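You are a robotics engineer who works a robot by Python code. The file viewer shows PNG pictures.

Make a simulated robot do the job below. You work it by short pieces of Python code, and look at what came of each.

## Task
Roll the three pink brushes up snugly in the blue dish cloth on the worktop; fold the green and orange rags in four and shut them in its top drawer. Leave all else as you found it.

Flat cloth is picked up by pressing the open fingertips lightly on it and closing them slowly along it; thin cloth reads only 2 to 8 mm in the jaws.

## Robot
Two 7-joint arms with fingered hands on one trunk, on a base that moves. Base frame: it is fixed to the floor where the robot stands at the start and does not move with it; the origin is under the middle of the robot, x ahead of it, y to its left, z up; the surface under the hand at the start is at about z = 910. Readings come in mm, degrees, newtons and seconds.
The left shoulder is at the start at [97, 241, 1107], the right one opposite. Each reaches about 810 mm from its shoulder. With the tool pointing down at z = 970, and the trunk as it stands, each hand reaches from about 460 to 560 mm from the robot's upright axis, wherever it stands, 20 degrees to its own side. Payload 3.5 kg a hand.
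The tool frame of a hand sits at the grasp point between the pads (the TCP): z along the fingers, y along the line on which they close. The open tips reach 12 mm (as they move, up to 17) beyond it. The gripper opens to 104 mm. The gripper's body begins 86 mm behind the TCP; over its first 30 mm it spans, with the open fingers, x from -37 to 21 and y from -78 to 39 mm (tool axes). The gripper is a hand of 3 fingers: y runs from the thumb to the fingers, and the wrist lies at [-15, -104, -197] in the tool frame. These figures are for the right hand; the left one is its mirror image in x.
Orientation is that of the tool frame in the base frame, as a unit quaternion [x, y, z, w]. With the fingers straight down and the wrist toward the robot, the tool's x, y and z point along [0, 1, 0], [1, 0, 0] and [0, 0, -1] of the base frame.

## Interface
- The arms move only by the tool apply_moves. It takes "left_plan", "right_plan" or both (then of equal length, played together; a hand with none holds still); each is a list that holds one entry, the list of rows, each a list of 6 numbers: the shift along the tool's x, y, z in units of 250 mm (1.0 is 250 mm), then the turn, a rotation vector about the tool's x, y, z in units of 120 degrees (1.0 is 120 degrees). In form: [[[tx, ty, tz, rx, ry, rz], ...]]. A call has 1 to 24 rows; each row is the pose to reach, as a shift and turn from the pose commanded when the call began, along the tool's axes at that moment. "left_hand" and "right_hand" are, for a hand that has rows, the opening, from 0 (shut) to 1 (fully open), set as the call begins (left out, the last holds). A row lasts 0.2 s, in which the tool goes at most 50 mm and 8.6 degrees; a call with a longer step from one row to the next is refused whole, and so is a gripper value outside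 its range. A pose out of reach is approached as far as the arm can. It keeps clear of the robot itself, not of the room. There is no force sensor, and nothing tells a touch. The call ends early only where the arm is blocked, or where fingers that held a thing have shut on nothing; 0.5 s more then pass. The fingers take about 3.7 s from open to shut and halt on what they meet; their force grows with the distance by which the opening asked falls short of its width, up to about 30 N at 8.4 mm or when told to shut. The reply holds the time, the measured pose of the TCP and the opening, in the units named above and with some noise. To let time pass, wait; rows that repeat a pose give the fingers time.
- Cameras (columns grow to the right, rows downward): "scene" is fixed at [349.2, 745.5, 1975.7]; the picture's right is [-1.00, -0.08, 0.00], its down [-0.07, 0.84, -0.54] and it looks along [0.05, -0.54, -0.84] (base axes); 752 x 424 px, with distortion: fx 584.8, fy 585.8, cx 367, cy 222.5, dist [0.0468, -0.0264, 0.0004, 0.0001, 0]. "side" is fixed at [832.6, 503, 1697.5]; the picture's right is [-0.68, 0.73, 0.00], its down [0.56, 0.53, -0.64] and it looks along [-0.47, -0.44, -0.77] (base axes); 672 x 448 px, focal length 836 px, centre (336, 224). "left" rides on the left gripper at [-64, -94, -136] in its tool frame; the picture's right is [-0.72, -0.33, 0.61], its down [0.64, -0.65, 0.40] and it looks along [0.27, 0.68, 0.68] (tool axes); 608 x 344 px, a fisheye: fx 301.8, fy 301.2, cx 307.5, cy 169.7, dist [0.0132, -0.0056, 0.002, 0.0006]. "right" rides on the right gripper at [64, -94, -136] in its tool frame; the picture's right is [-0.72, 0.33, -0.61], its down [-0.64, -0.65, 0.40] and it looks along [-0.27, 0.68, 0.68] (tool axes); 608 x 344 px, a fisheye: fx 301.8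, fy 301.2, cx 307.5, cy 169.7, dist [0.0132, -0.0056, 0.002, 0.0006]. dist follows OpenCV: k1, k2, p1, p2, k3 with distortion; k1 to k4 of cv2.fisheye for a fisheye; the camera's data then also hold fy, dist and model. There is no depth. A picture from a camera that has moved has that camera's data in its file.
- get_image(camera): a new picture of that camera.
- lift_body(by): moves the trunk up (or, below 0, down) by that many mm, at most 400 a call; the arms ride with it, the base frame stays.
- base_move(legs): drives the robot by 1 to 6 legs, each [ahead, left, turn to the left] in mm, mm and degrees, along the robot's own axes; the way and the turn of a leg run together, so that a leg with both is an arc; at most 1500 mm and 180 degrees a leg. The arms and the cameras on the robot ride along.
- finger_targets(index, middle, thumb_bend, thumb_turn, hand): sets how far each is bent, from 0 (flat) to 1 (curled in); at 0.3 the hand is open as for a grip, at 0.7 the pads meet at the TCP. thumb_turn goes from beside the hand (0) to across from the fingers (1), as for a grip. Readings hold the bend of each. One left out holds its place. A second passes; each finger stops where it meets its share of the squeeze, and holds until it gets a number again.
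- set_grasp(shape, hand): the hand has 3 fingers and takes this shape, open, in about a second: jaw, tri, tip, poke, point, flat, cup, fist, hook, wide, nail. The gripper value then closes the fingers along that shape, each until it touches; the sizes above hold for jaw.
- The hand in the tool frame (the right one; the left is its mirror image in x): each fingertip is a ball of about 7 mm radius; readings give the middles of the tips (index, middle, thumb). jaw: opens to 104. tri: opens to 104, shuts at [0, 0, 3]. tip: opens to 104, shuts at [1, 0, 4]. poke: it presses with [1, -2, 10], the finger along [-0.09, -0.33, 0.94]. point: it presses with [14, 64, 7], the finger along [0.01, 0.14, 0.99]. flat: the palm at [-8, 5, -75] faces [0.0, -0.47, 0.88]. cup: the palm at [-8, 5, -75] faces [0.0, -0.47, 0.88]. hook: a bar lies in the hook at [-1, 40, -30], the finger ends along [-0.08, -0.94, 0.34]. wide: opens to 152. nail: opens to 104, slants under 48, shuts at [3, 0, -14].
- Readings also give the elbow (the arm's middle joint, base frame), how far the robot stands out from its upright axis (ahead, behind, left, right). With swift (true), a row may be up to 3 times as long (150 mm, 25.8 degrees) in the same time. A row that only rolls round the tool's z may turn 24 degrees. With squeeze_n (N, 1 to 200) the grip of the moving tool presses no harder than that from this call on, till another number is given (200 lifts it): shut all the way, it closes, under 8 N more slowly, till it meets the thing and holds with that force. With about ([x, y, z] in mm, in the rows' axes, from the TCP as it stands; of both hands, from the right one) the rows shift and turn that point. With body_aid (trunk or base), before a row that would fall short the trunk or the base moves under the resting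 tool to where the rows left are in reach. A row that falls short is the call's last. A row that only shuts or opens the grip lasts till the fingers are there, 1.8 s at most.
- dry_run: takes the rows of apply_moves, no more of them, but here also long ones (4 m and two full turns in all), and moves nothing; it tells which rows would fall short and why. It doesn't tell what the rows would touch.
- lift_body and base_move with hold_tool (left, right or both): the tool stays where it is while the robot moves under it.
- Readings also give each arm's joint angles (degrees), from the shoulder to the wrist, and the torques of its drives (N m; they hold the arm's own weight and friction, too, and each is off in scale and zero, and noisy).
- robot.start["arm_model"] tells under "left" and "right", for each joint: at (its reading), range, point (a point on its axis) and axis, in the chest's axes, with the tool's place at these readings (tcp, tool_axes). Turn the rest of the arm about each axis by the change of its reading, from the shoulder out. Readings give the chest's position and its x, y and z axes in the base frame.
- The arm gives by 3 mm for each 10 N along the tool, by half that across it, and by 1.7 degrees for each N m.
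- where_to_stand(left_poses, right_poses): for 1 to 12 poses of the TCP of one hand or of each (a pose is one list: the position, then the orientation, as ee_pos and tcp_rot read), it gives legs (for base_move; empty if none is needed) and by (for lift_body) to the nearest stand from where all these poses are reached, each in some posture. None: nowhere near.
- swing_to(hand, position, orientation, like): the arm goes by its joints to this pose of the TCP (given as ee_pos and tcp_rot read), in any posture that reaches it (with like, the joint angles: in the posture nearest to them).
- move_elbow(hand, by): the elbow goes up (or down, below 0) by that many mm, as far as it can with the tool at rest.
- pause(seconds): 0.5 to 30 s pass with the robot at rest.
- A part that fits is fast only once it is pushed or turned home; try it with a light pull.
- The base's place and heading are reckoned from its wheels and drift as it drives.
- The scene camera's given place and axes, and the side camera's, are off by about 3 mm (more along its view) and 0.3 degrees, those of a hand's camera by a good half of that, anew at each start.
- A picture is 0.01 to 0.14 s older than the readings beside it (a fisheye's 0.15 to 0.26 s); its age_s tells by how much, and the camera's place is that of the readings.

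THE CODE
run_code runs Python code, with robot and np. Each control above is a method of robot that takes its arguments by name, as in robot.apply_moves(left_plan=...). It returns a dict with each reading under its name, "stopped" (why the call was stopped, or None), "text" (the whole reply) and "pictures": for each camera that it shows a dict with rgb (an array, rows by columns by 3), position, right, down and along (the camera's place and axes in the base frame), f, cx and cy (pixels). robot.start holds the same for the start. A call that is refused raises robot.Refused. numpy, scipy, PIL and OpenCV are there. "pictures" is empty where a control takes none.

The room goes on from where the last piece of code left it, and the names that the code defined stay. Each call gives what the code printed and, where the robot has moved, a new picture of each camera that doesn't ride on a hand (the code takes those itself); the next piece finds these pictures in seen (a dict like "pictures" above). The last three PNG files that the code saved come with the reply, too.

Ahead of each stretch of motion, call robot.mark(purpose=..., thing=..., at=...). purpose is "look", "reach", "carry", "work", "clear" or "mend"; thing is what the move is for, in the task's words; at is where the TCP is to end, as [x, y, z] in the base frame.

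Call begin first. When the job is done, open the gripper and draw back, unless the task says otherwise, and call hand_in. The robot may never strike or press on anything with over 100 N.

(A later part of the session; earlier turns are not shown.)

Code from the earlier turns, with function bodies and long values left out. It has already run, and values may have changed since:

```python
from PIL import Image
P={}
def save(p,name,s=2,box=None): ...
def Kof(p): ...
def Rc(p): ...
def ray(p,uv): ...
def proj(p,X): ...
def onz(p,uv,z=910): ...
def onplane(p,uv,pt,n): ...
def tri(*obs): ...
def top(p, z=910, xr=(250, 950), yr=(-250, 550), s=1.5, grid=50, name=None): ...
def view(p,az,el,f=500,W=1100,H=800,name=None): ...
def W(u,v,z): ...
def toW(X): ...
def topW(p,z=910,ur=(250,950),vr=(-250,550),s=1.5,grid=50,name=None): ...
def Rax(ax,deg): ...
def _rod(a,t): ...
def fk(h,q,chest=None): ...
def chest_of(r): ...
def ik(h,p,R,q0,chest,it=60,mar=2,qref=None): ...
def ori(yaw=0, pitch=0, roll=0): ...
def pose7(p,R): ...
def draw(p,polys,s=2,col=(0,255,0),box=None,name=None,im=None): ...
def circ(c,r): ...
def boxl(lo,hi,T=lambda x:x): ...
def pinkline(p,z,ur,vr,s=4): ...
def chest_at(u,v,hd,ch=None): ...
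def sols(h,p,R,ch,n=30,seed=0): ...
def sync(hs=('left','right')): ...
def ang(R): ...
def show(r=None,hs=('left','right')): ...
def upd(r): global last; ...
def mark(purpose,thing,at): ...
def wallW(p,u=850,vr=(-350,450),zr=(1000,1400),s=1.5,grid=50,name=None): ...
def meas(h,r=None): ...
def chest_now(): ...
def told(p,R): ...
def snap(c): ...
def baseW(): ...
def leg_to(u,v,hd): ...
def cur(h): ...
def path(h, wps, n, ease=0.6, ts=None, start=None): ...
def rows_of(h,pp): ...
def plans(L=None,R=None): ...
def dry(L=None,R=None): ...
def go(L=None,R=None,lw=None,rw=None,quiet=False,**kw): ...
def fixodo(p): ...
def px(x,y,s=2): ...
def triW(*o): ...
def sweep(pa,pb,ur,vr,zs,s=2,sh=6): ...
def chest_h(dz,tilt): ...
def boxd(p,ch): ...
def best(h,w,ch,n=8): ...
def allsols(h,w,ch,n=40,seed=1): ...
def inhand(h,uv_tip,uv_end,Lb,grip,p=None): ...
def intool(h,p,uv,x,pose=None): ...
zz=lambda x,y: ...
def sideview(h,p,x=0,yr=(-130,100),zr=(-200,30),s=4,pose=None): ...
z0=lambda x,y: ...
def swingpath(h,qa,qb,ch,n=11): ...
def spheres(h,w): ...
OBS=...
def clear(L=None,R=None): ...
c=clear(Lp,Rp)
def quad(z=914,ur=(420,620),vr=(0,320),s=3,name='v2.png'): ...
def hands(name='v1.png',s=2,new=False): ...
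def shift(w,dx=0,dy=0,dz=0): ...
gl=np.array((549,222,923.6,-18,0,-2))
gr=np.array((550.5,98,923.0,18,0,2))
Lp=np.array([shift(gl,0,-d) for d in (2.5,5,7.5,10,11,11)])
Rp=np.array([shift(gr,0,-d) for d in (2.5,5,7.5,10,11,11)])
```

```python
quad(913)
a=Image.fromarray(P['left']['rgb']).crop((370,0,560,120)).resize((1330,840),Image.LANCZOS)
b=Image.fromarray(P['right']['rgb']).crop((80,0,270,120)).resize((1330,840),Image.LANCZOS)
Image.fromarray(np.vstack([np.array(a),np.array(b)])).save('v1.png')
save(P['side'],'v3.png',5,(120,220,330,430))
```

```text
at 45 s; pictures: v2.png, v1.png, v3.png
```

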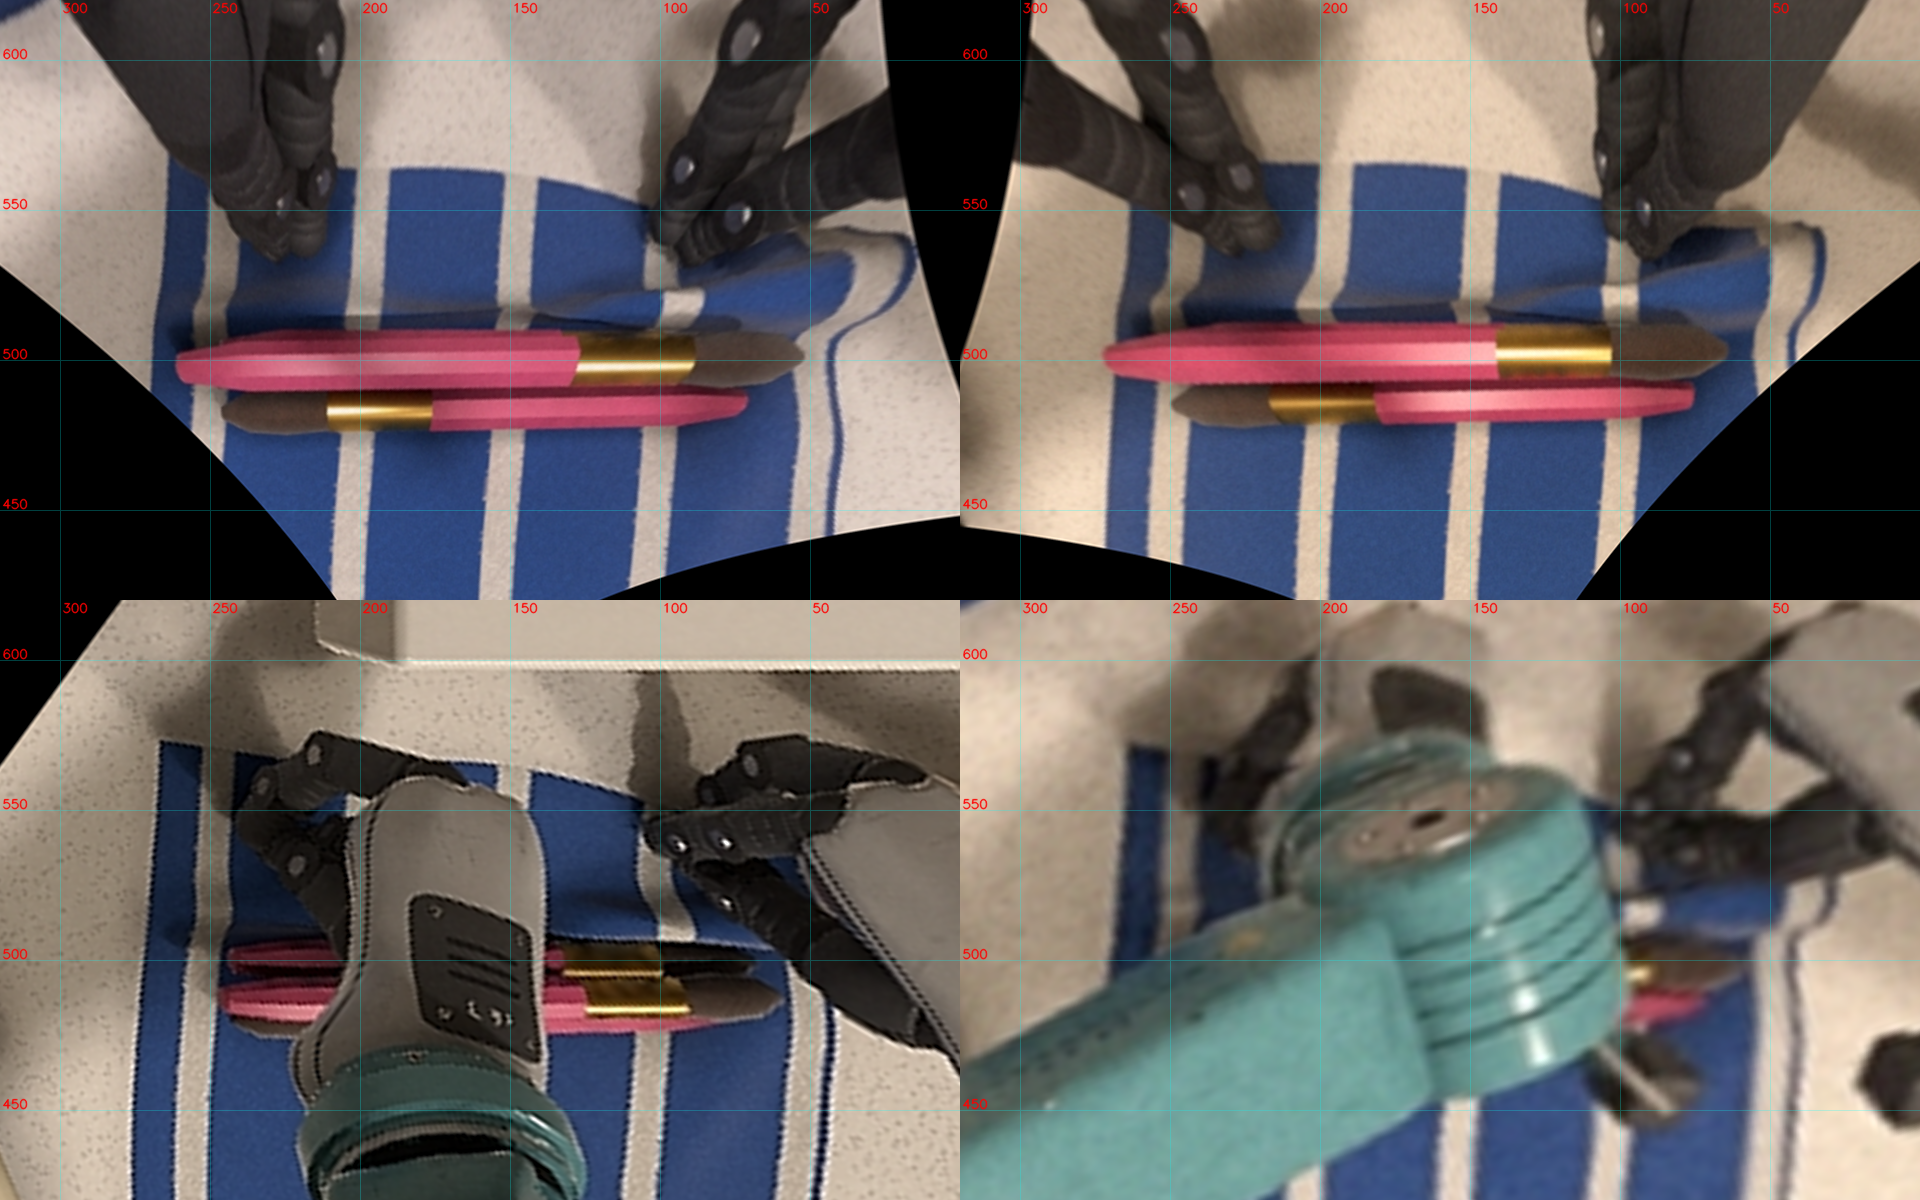

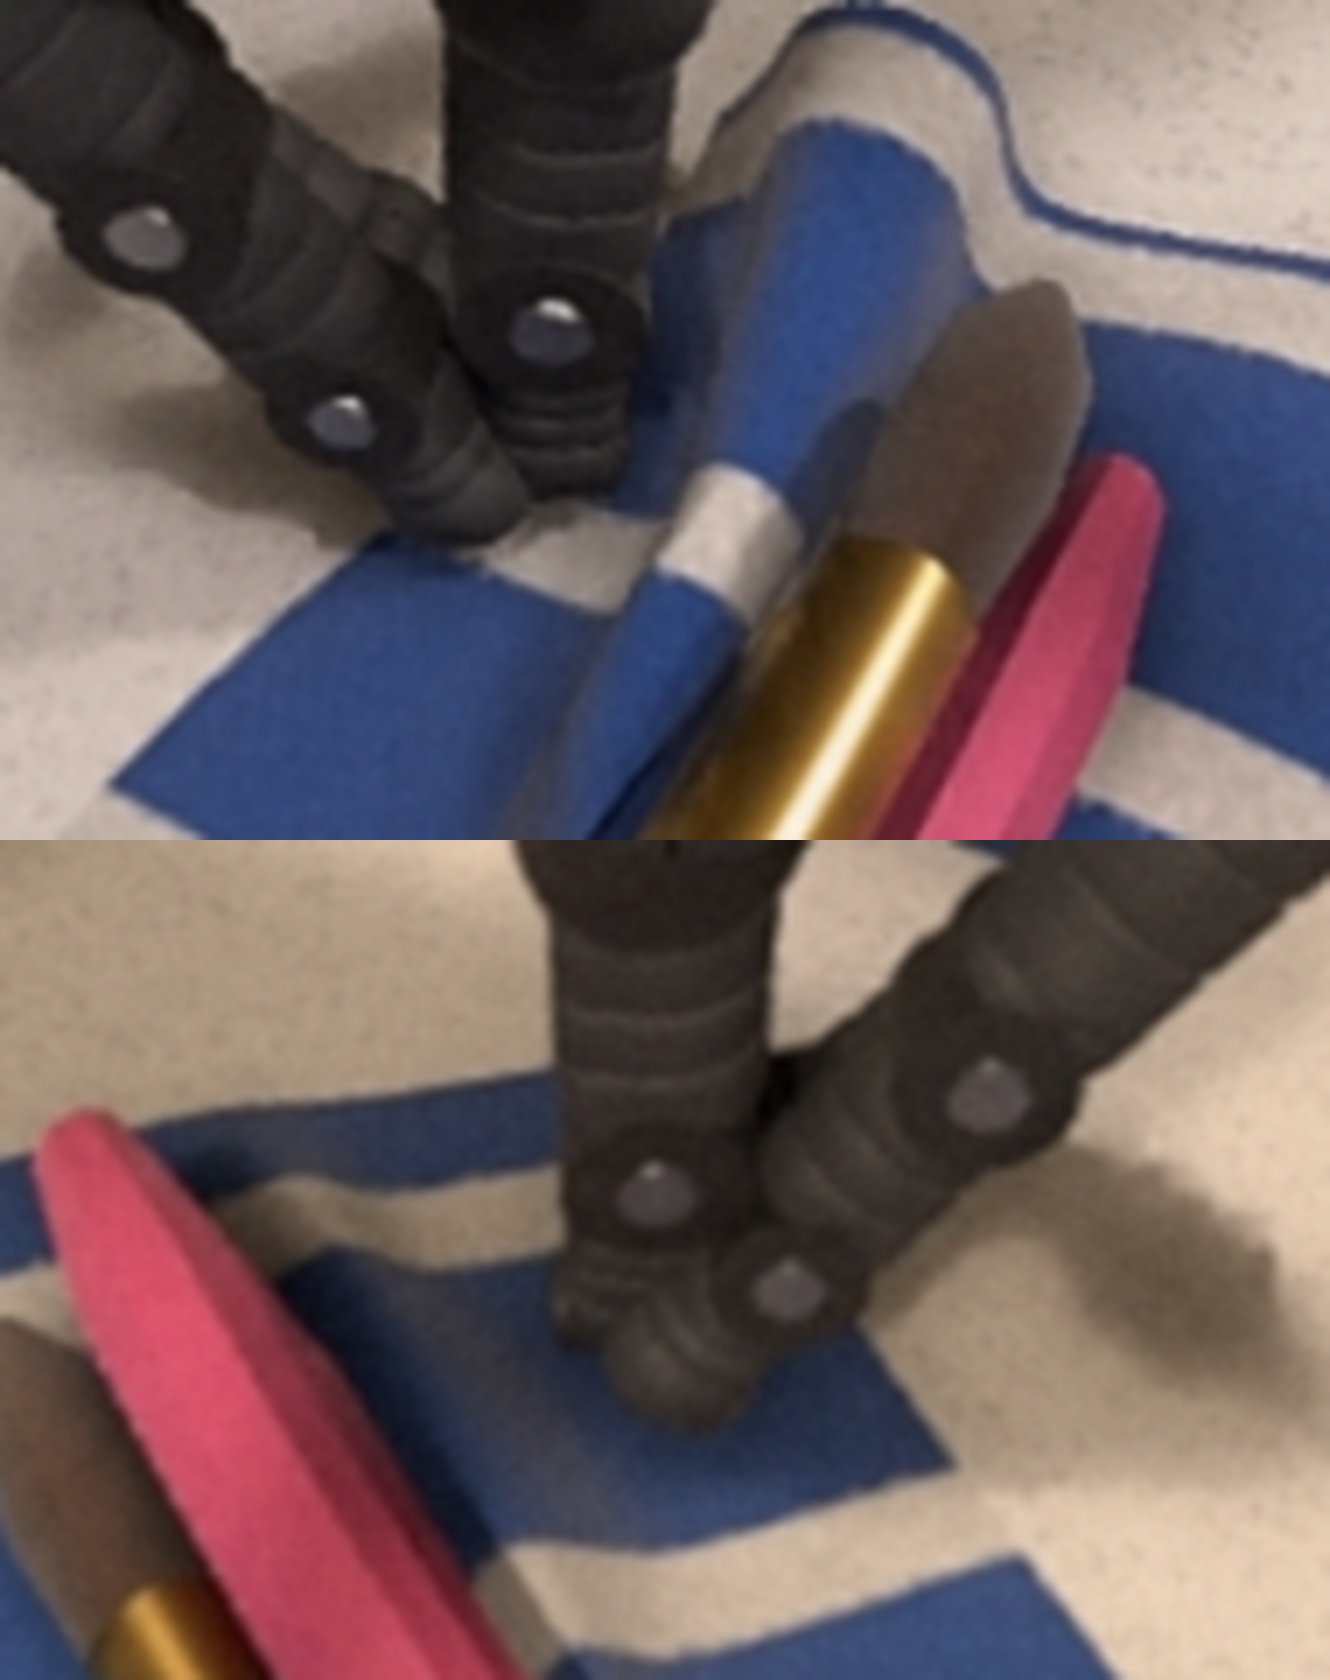

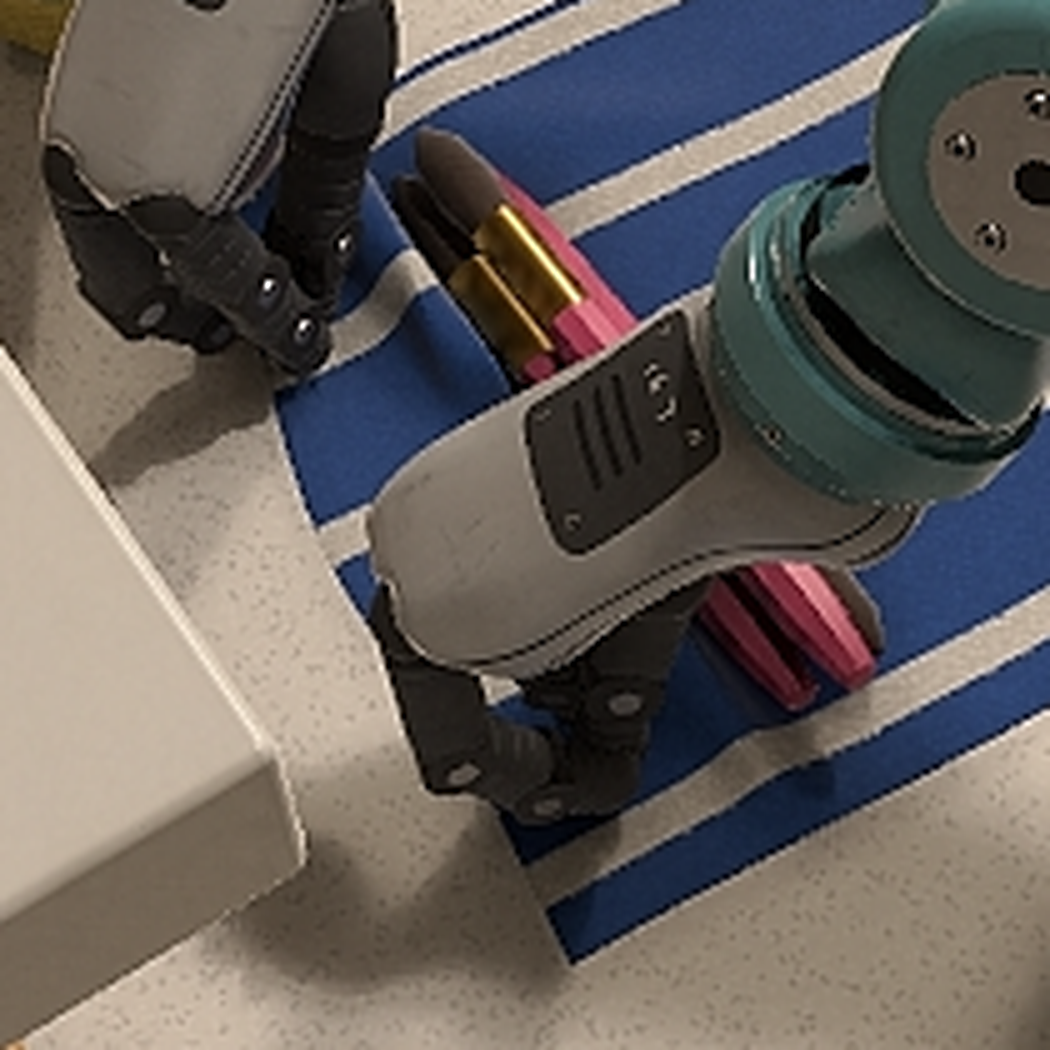

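```python
mark('mend','blue dish cloth',W(*gr[:3]))
gl1=gl+np.array([0,0,1,0,0,0]); gr1=shift(gr,0,-2)
Lp=np.array([shift(gl1,0,-d) for d in (9,7,5,3,1,0)]); Rp=np.array([shift(gr1,0,-d) for d in (7.5,6,4,2,1,0)])
go(Lp,Rp,lw=26,rw=26)
quad(912); hands()
```

```text
t 46.2 stopped: None base [-65.4, 186.4, -11.3] chest [12.6, 168.2, 1113.0] [0.9574, -0.1941, -0.2139]
  left W [549.  221.7 924.7] ypr [-18.1  -0.1  -1.9] err [ 0.  -0.3  0.1] w 27.6 q [97.1, 24.2, -79.6, 82.8, 60.9, -68.5, 43.9] elb [ 290.   502.2 1088. ]
     tips [[-6.2, 19.8, 3.4], [10.5, 19.9, 4.3], [0.4, -21.1, 2.7]] bend [0.6, 0.6, 0.59, 1.0] tq [15.14, -1.11, 6.27, 0.77, -0.25, 0.5, -0.02]
  right W [548.6  97.  923.5] ypr [17.9  0.1  2.4] err [-0.  -0.4  0.5] w 25.5 q [103.1, 23.3, -89.1, 81.6, -113.6, 62.2, -133.8] elb [ 284.8 -169.6 1113. ]
     tips [[6.0, 20.4, 3.9], [-10.3, 19.9, 4.8], [0.1, -20.8, 3.6]] bend [0.6, 0.6, 0.6, 1.0] tq [15.13, -0.01, 6.54, 0.68, -0.21, -0.52, 0.07]
at 46 s; pictures: scene, side, v2.png, v1.png
```

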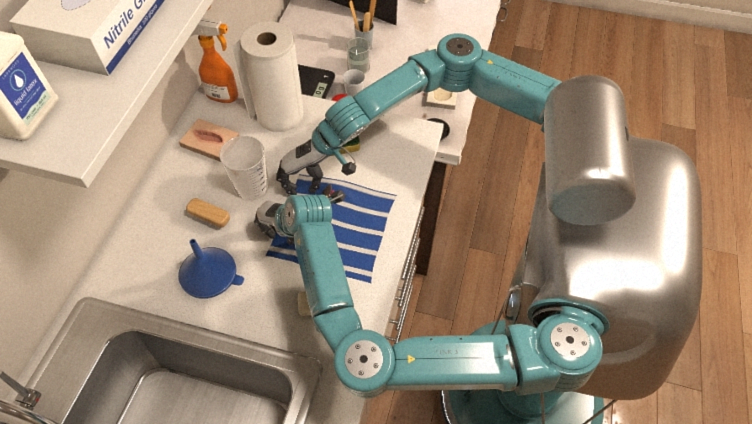

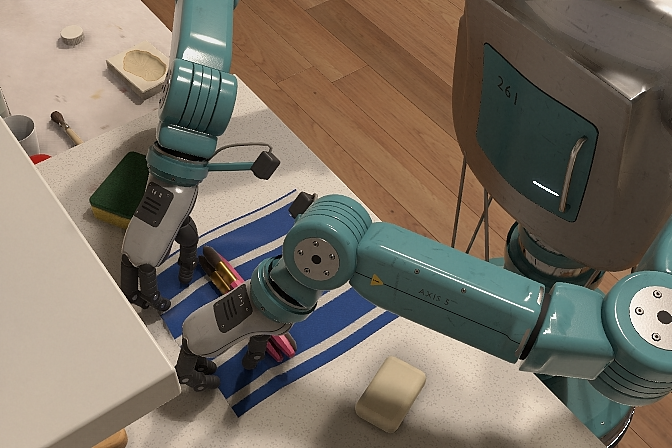

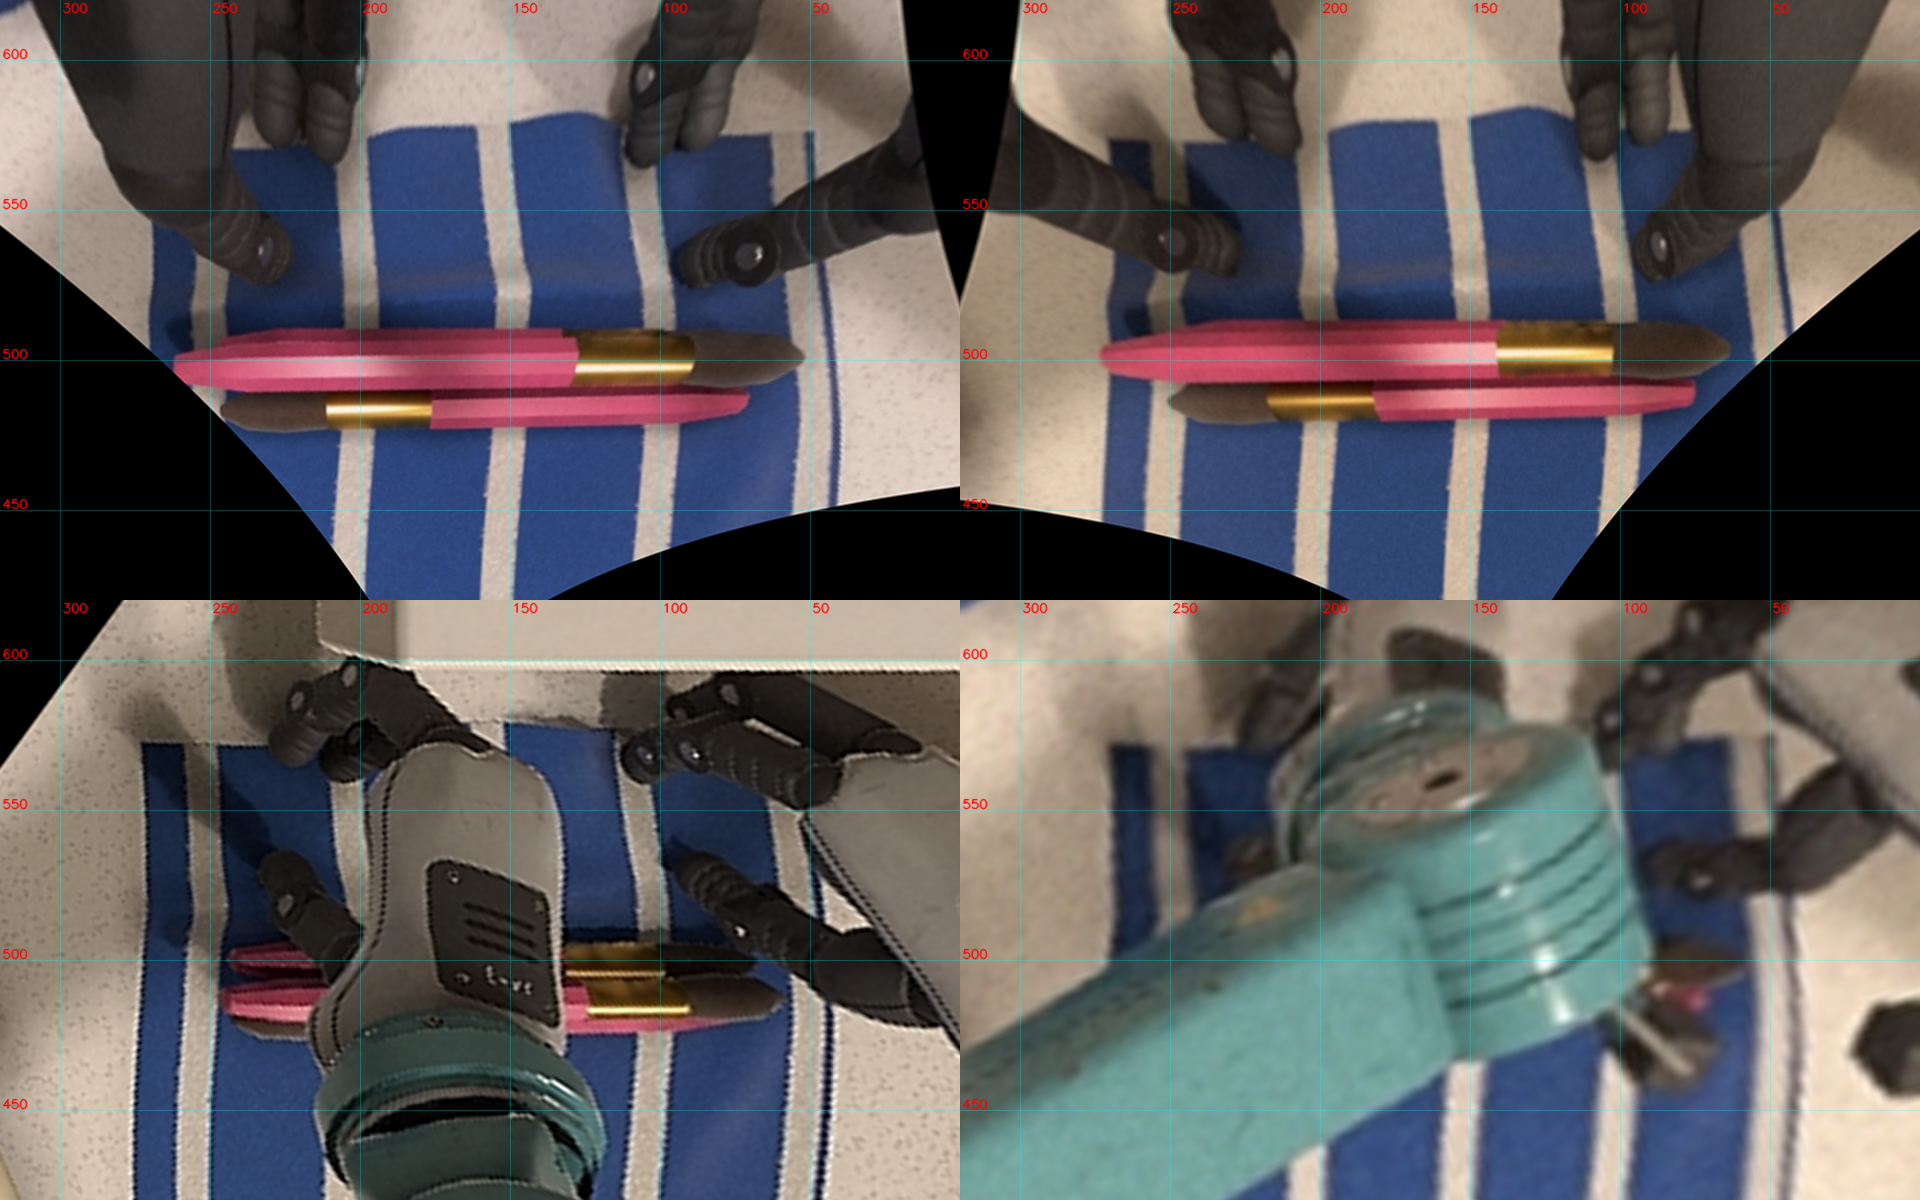

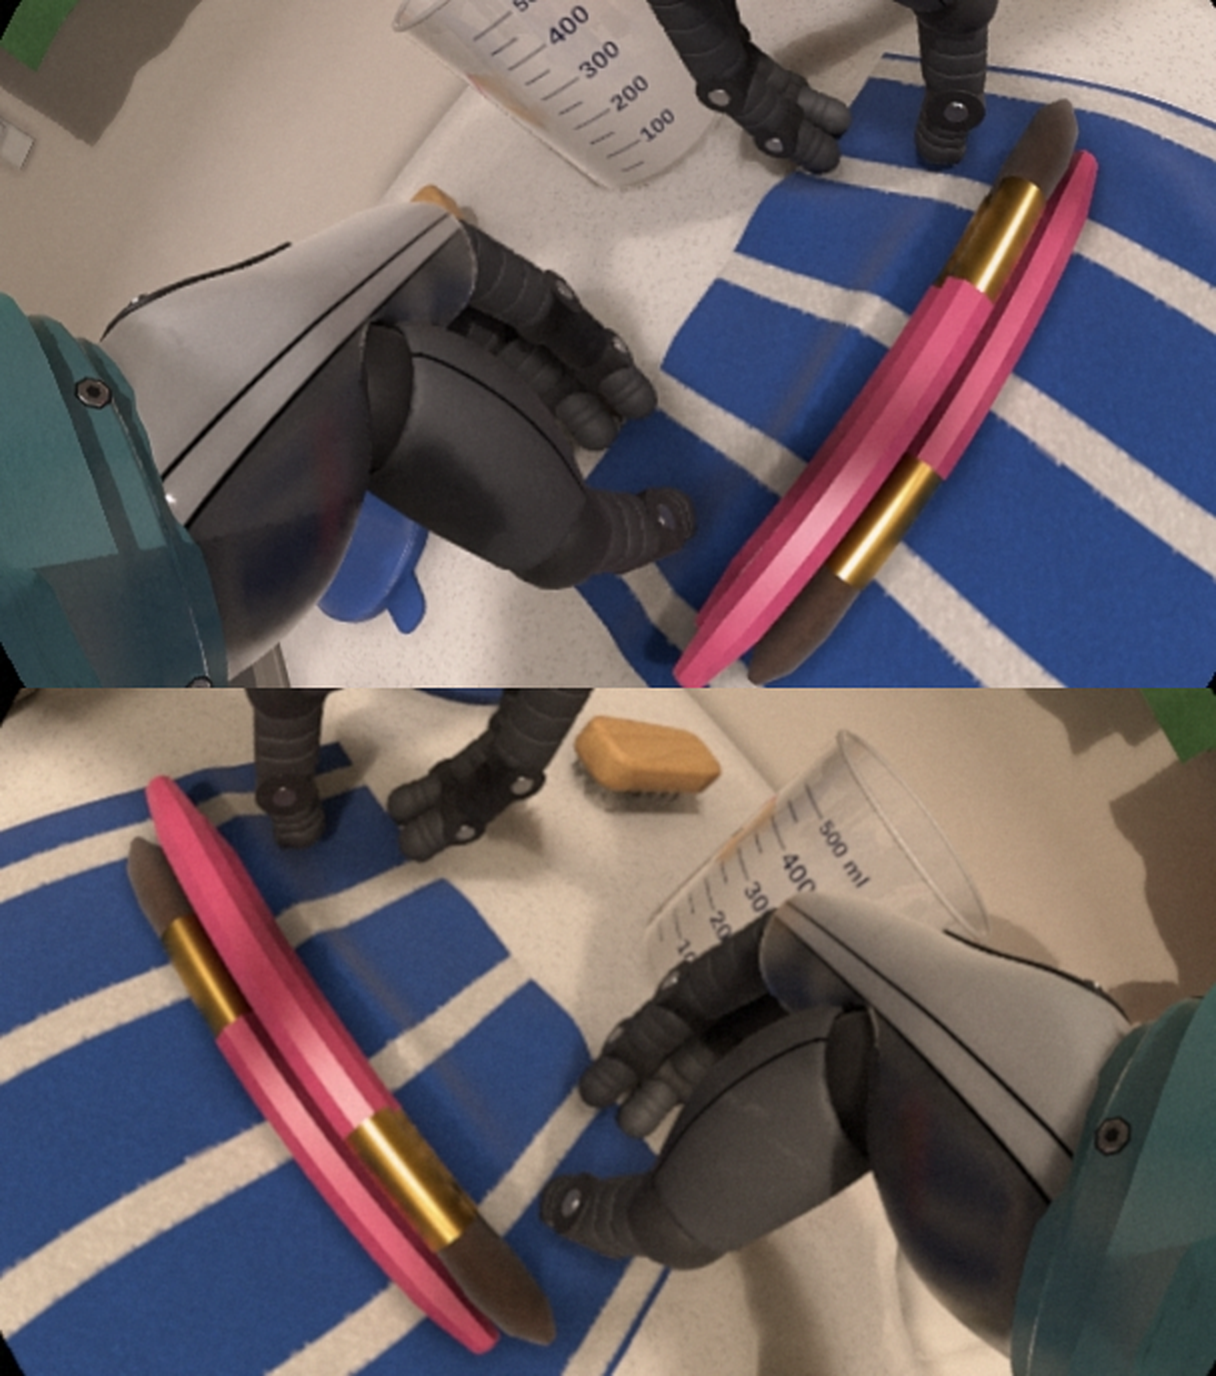

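```python
gl=np.array((546.5,222.5,920.3,-18,3,-1)); gr=np.array((547.5,97,920.2,18,3,1))
mark('reach','far edge of the blue dish cloth',W(*gr[:3]))
go(path('left',[gl],2),path('right',[gr],2))
def zoomhands(name='v1.png',new=True):
    if new: snap('left'); snap('right')
    out=[]
    for c,o in (('left','right'),('right','left')):
        row=[]
        for h in (o,c):
            t=meas(h)[0]; d=t-P[c]['position']; az=np.degrees(np.arctan2(d[1],d[0])); el=np.degrees(np.arctan2(d[2],np.hypot(d[0],d[1])))
            row.append(view(P[c],az,el,f=np.linalg.norm(d)*5.5,W=700,H=560)['rgb'])
        out.append(np.hstack(row if c=='right' else row[::-1]))
    Image.fromarray(np.vstack(out)).save(name)
zoomhands()
```

```text
t 47.1 stopped: None base [-65.4, 186.4, -11.3] chest [11.9, 168.3, 1113.2] [0.9575, -0.1942, -0.2131]
  left W [546.3 222.  923.2] ypr [-18.2   3.   -1.1] err [-0.2 -0.5  2.9] w 27.0 q [96.3, 25.8, -80.2, 86.8, 56.8, -67.3, 47.0] elb [ 287.4  510.9 1084. ]
     tips [[-6.2, 19.8, 3.4], [10.5, 19.9, 4.3], [0.9, -19.3, 3.0]] bend [0.6, 0.6, 0.6, 1.0] tq [12.23, -2.26, 4.54, 0.71, 0.06, 0.02, -0.03]
  right W [546.5  98.1 923.1] ypr [18.   2.9  1.2] err [-1.   1.1  2.9] w 25.5 q [102.9, 24.5, -89.8, 85.1, -117.9, 61.2, -130.3] elb [ 282.8 -175.1 1112. ]
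     tips [[6.0, 20.4, 3.9], [-10.3, 19.9, 4.8], [0.0, -20.5, 3.4]] bend [0.6, 0.6, 0.6, 1.0] tq [13.59, -0.03, 5.12, 0.72, 0.09, -0.17, 0.02]
at 47 s; pictures: scene, side, v1.png
```

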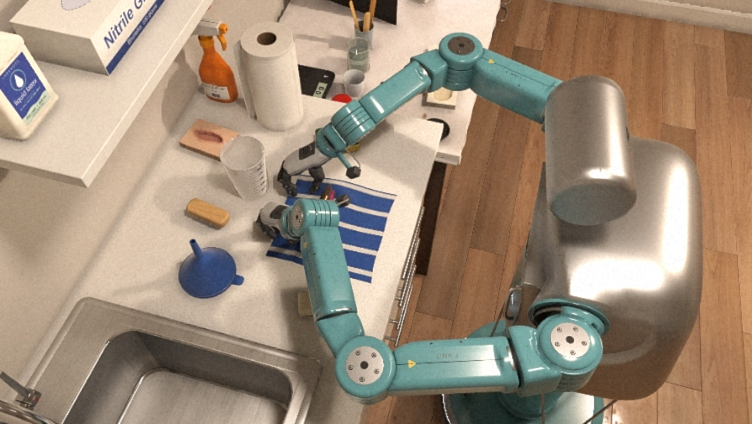

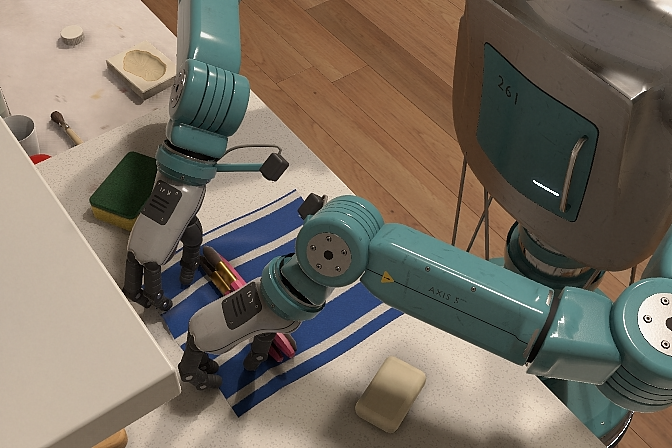

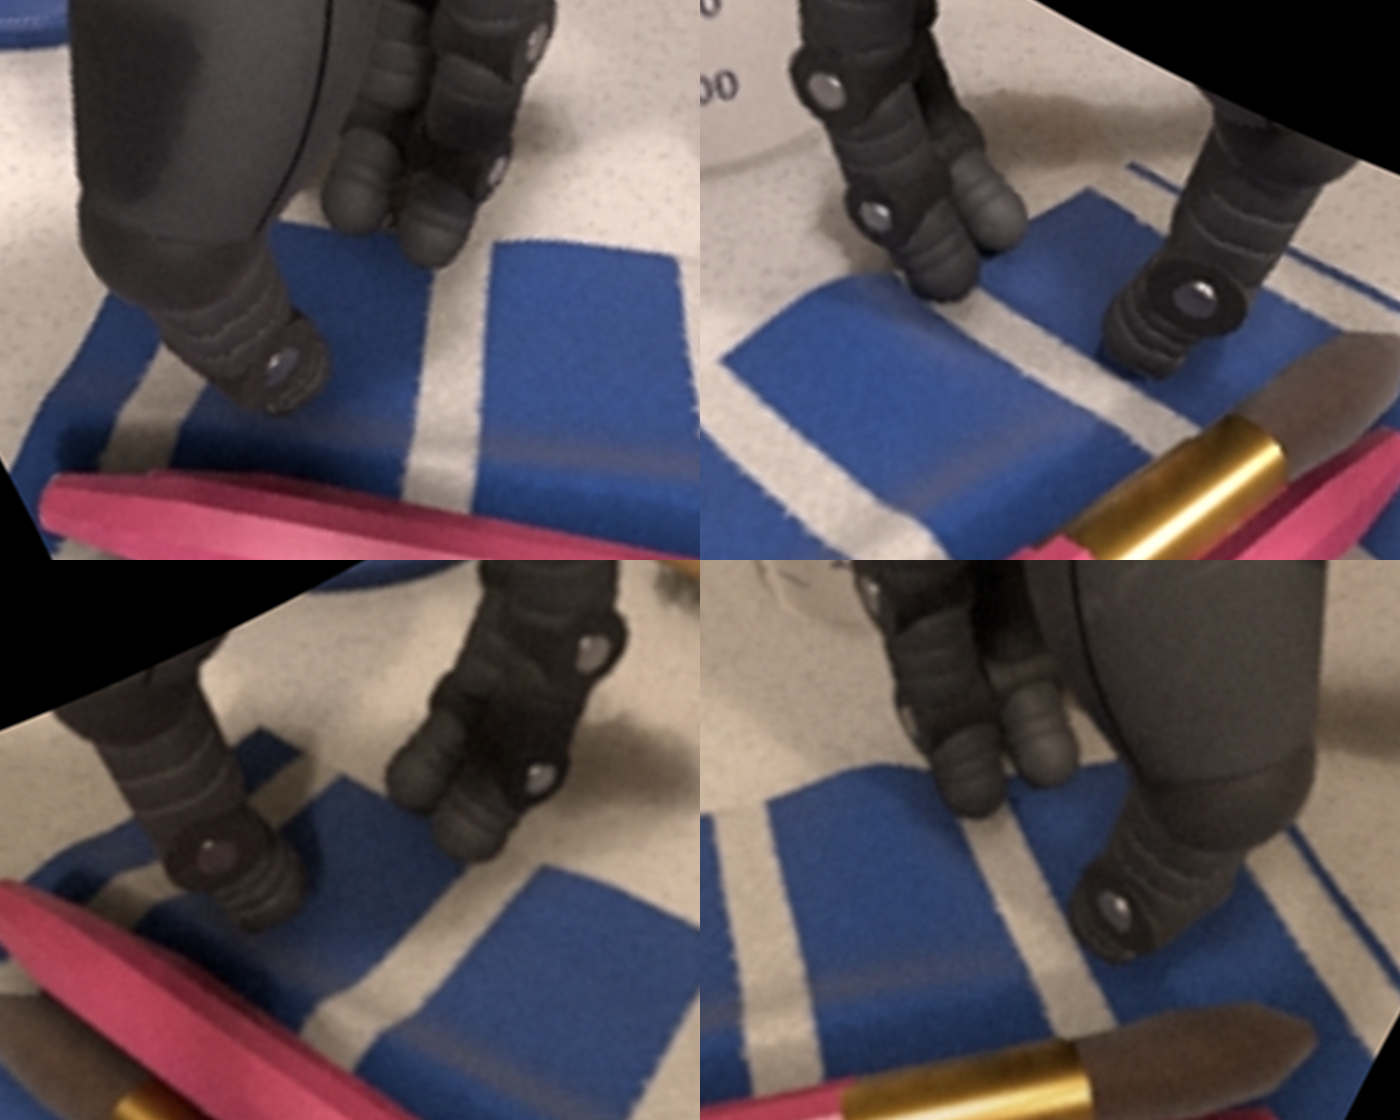

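```python
gl2=shift(gl,0,6.5); gl2[2]=920.2; gl2[4]=0; gr2=shift(gr,0,6.5); gr2[2]=920.2; gr2[4]=0
ml=shift(gl,0,3); mr=shift(gr,0,3); ml2=shift(gl,0,6.5); mr2=shift(gr,0,6.5)
for m in (ml,mr,ml2,mr2): m[2]=921.2
mark('reach','far edge of the blue dish cloth',W(*gr2[:3]))
go(np.array([ml,ml2,gl2]),np.array([mr,mr2,gr2]),lw=39,rw=39)
zoomhands('v2.png')
mark('work','blue dish cloth',W(*shift(gr2,0,-17)[:3]))
ds=[2.3,4.6,7,9.3,11.6,14,16,17,17]
go(np.array([shift(gl2,0,-d) for d in ds]),np.array([shift(gr2,0,-d) for d in ds]),lw=0,rw=0,squeeze_n=14)
zoomhands()
```

```text
t 48.2 stopped: None base [-65.4, 186.4, -11.3] chest [12.1, 168.2, 1113.1] [0.9575, -0.1941, -0.2134]
  left W [552.8 220.8 922.6] ypr [-17.9  -0.1  -1. ] err [0.1 0.3 2.4] w 42.3 q [97.1, 23.2, -79.9, 81.6, 59.9, -68.7, 43.7] elb [ 291.9  497.5 1087. ]
     tips [[-6.0, 27.4, 3.6], [11.0, 26.1, 3.9], [-0.9, -31.7, 2.9]] bend [0.55, 0.56, 0.53, 1.0] tq [13.1, -0.99, 4.85, 0.86, -0.15, 0.11, -0.04]
  right W [553.7  99.3 922. ] ypr [18.   0.2  1.2] err [0.1 0.3 1.8] w 42.3 q [103.2, 21.9, -89.5, 79.6, -113.9, 62.2, -134.5] elb [ 287.4 -162.  1113. ]
     tips [[6.6, 27.0, 4.2], [-11.5, 26.1, 3.6], [1.5, -31.7, 2.7]] bend [0.55, 0.55, 0.52, 1.0] tq [13.67, 1.11, 5.12, 1.13, -0.23, -0.15, 0.07]
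t 50.5 stopped: None base [-65.4, 186.4, -11.3] chest [12.3, 168.2, 1111.8] [0.9572, -0.1942, -0.2145]
  left W [536.3 225.  923.5] ypr [-18.    0.3  -1. ] err [-0.2 -0.8  3.3] w 0.0 q [97.9, 26.1, -81.3, 87.6, 59.8, -69.2, 47.3] elb [ 287.2  511.9 1090. ]
     tips [[-7.0, 4.2, 4.0], [11.1, 1.0, 5.0], [0.5, -11.6, 4.7]] bend [0.7, 0.71, 0.7, 1.0] tq [12.32, -1.2, 4.2, 0.35, -0.17, -0.3, -0.08]
  right W [537.   95.3 923. ] ypr [18.   0.3  1.2] err [-0.5  1.5  2.8] w 0.0 q [103.6, 24.6, -89.6, 85.6, -115.2, 63.5, -131.3] elb [ 283.  -176.1 1114. ]
     tips [[4.6, 2.8, 3.8], [-10.3, 3.2, 4.8], [-1.5, -10.1, 4.0]] bend [0.7, 0.71, 0.7, 1.0] tq [12.64, 1.2, 4.31, 0.44, -0.31, 0.14, 0.02]
at 50 s; pictures: scene, side, v2.png, v1.png
```

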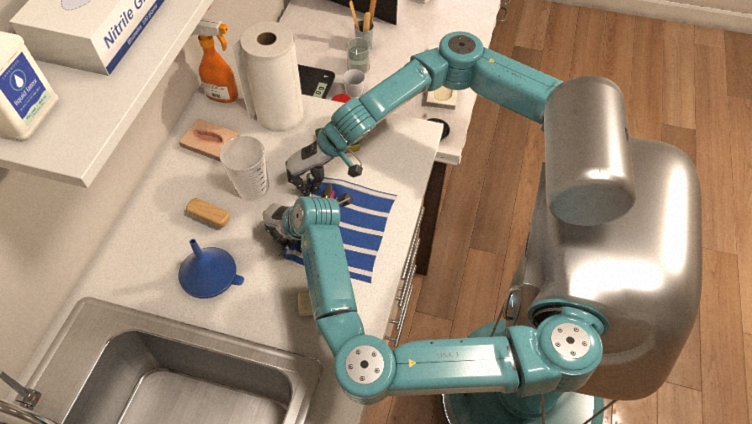

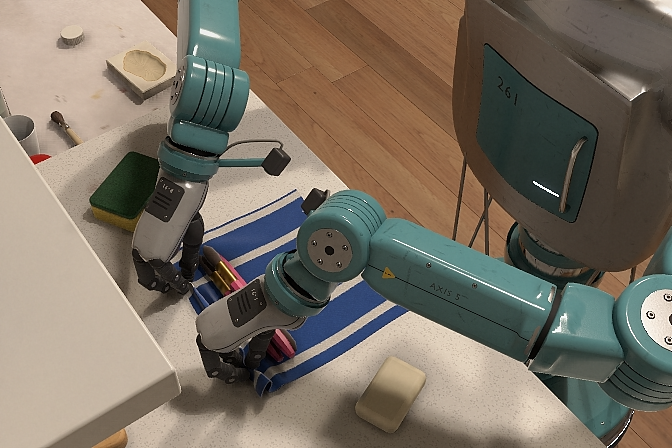

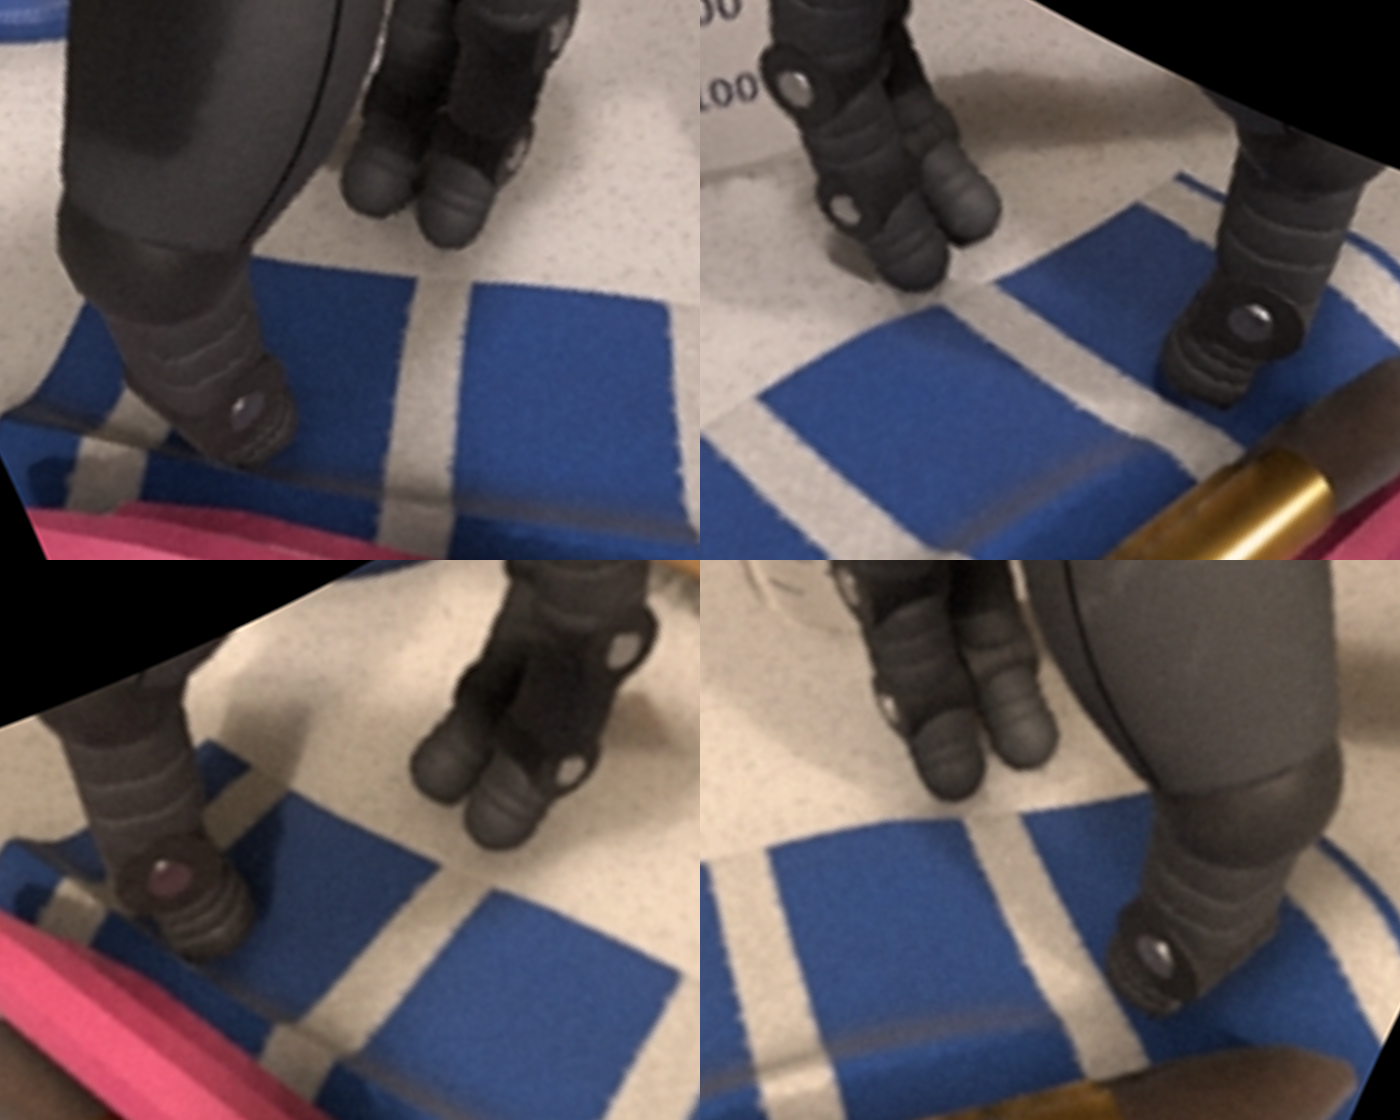

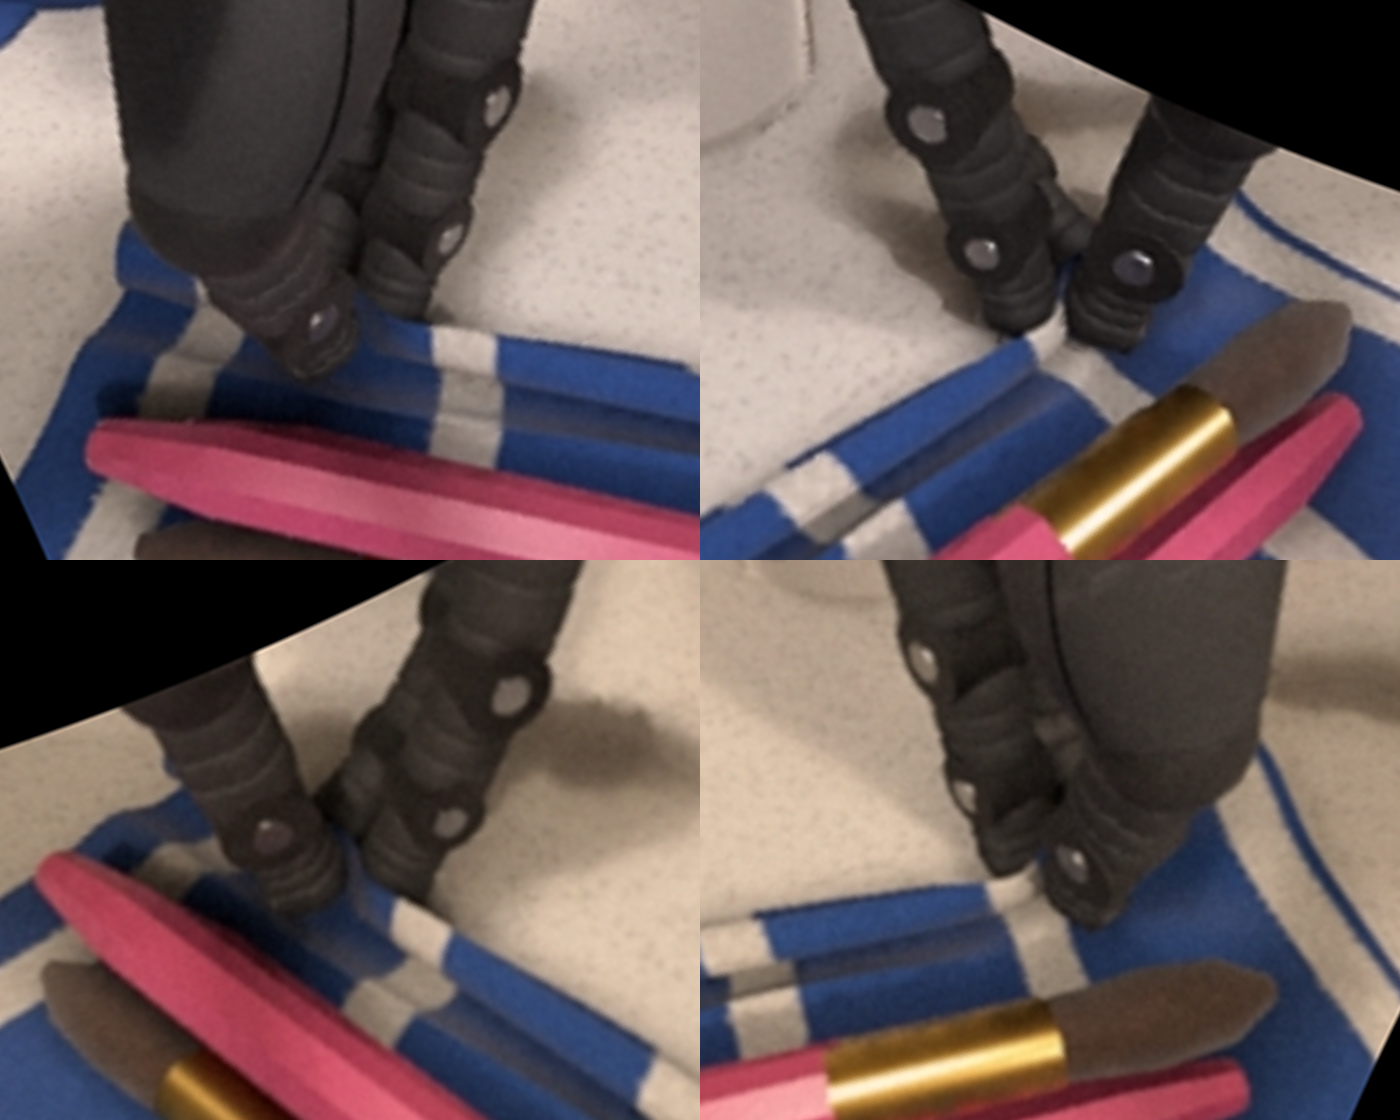

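```python
def at(pp,off):
    # pp gives the path of the tool point `off`; returns TCP poses
    return np.array([shift(w,*(-np.array(off,float))) for w in pp])
def pt(h,off,measured=False):
    w=cur(h)
    if measured: p,R=meas(h); w=np.r_[toW(p),ang(R)]
    return shift(w,*off)
PO=(0,-4,4.5)
sl=pt('left',PO); sr=pt('right',PO); print(sl,sr)
def both(seq,n,off=PO,ease=.6,ts=None,yaw=18,lean=1,vl=None,vr=None):
    sl=pt('left',off); sr=pt('right',off); vl=sl[1] if vl is None else vl; vr=sr[1] if vr is None else vr
    Lp=at(path('left',[(u,vl,z,-yaw,p,-lean) for u,z,p in seq],n,ease,ts,start=sl),off)
    Rp=at(path('right',[(u,vr,z,yaw,p,lean) for u,z,p in seq],n,ease,ts,start=sr),off)
    return Lp,Rp
Lp,Rp=both([(529,934,4),(516,948,11),(500,954,18),(486,953,25)],11)
clear(Lp,Rp)
mark('work','blue dish cloth',W(*Rp[-1][:3]))
go(Lp,Rp)
zoomhands(); hands('v2.png')
save(snap('side'),'v3.png',5,(120,220,330,430))
```

```text
[532.7 226.9 915.7 -18.   -0.   -1. ] [533.7  92.6 915.7  18.   -0.    1. ]
clear {'r-cup': (31, 0, 8), 'hands': (35, 0, (0, 0))}
t 53.2 stopped: None base [-65.4, 186.4, -11.3] chest [13.2, 168.0, 1111.3] [0.957, -0.1941, -0.2157]
  left W [487.9 225.8 959.5] ypr [-18.   25.1  -1. ] err [ 0.2 -0.6  0.7] w 0.0 q [92.4, 39.4, -81.2, 120.3, 27.7, -68.5, 71.4] elb [ 253.8  574.7 1067. ]
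     tips [[-2.8, 3.1, 3.8], [10.8, -0.3, 3.3], [-0.2, -9.8, 3.1]] bend [0.7, 0.72, 0.7, 1.0] tq [12.32, -0.31, 5.82, 0.66, -0.93, -0.35, -0.08]
  right W [486.9  94.1 959.4] ypr [18.2 24.9  1. ] err [-0.7  1.1  0.6] w 0.0 q [99.3, 38.5, -89.1, 119.3, -151.3, 64.8, -103.9] elb [ 249.7 -241.5 1094. ]
     tips [[4.6, 2.8, 3.8], [-10.3, 3.2, 4.8], [-1.5, -10.1, 4.0]] bend [0.7, 0.71, 0.7, 1.0] tq [12.42, 1.99, 6.25, 0.48, -0.64, 0.27, 0.0]
at 53 s; pictures: scene, side, v1.png, v2.png, v3.png
```

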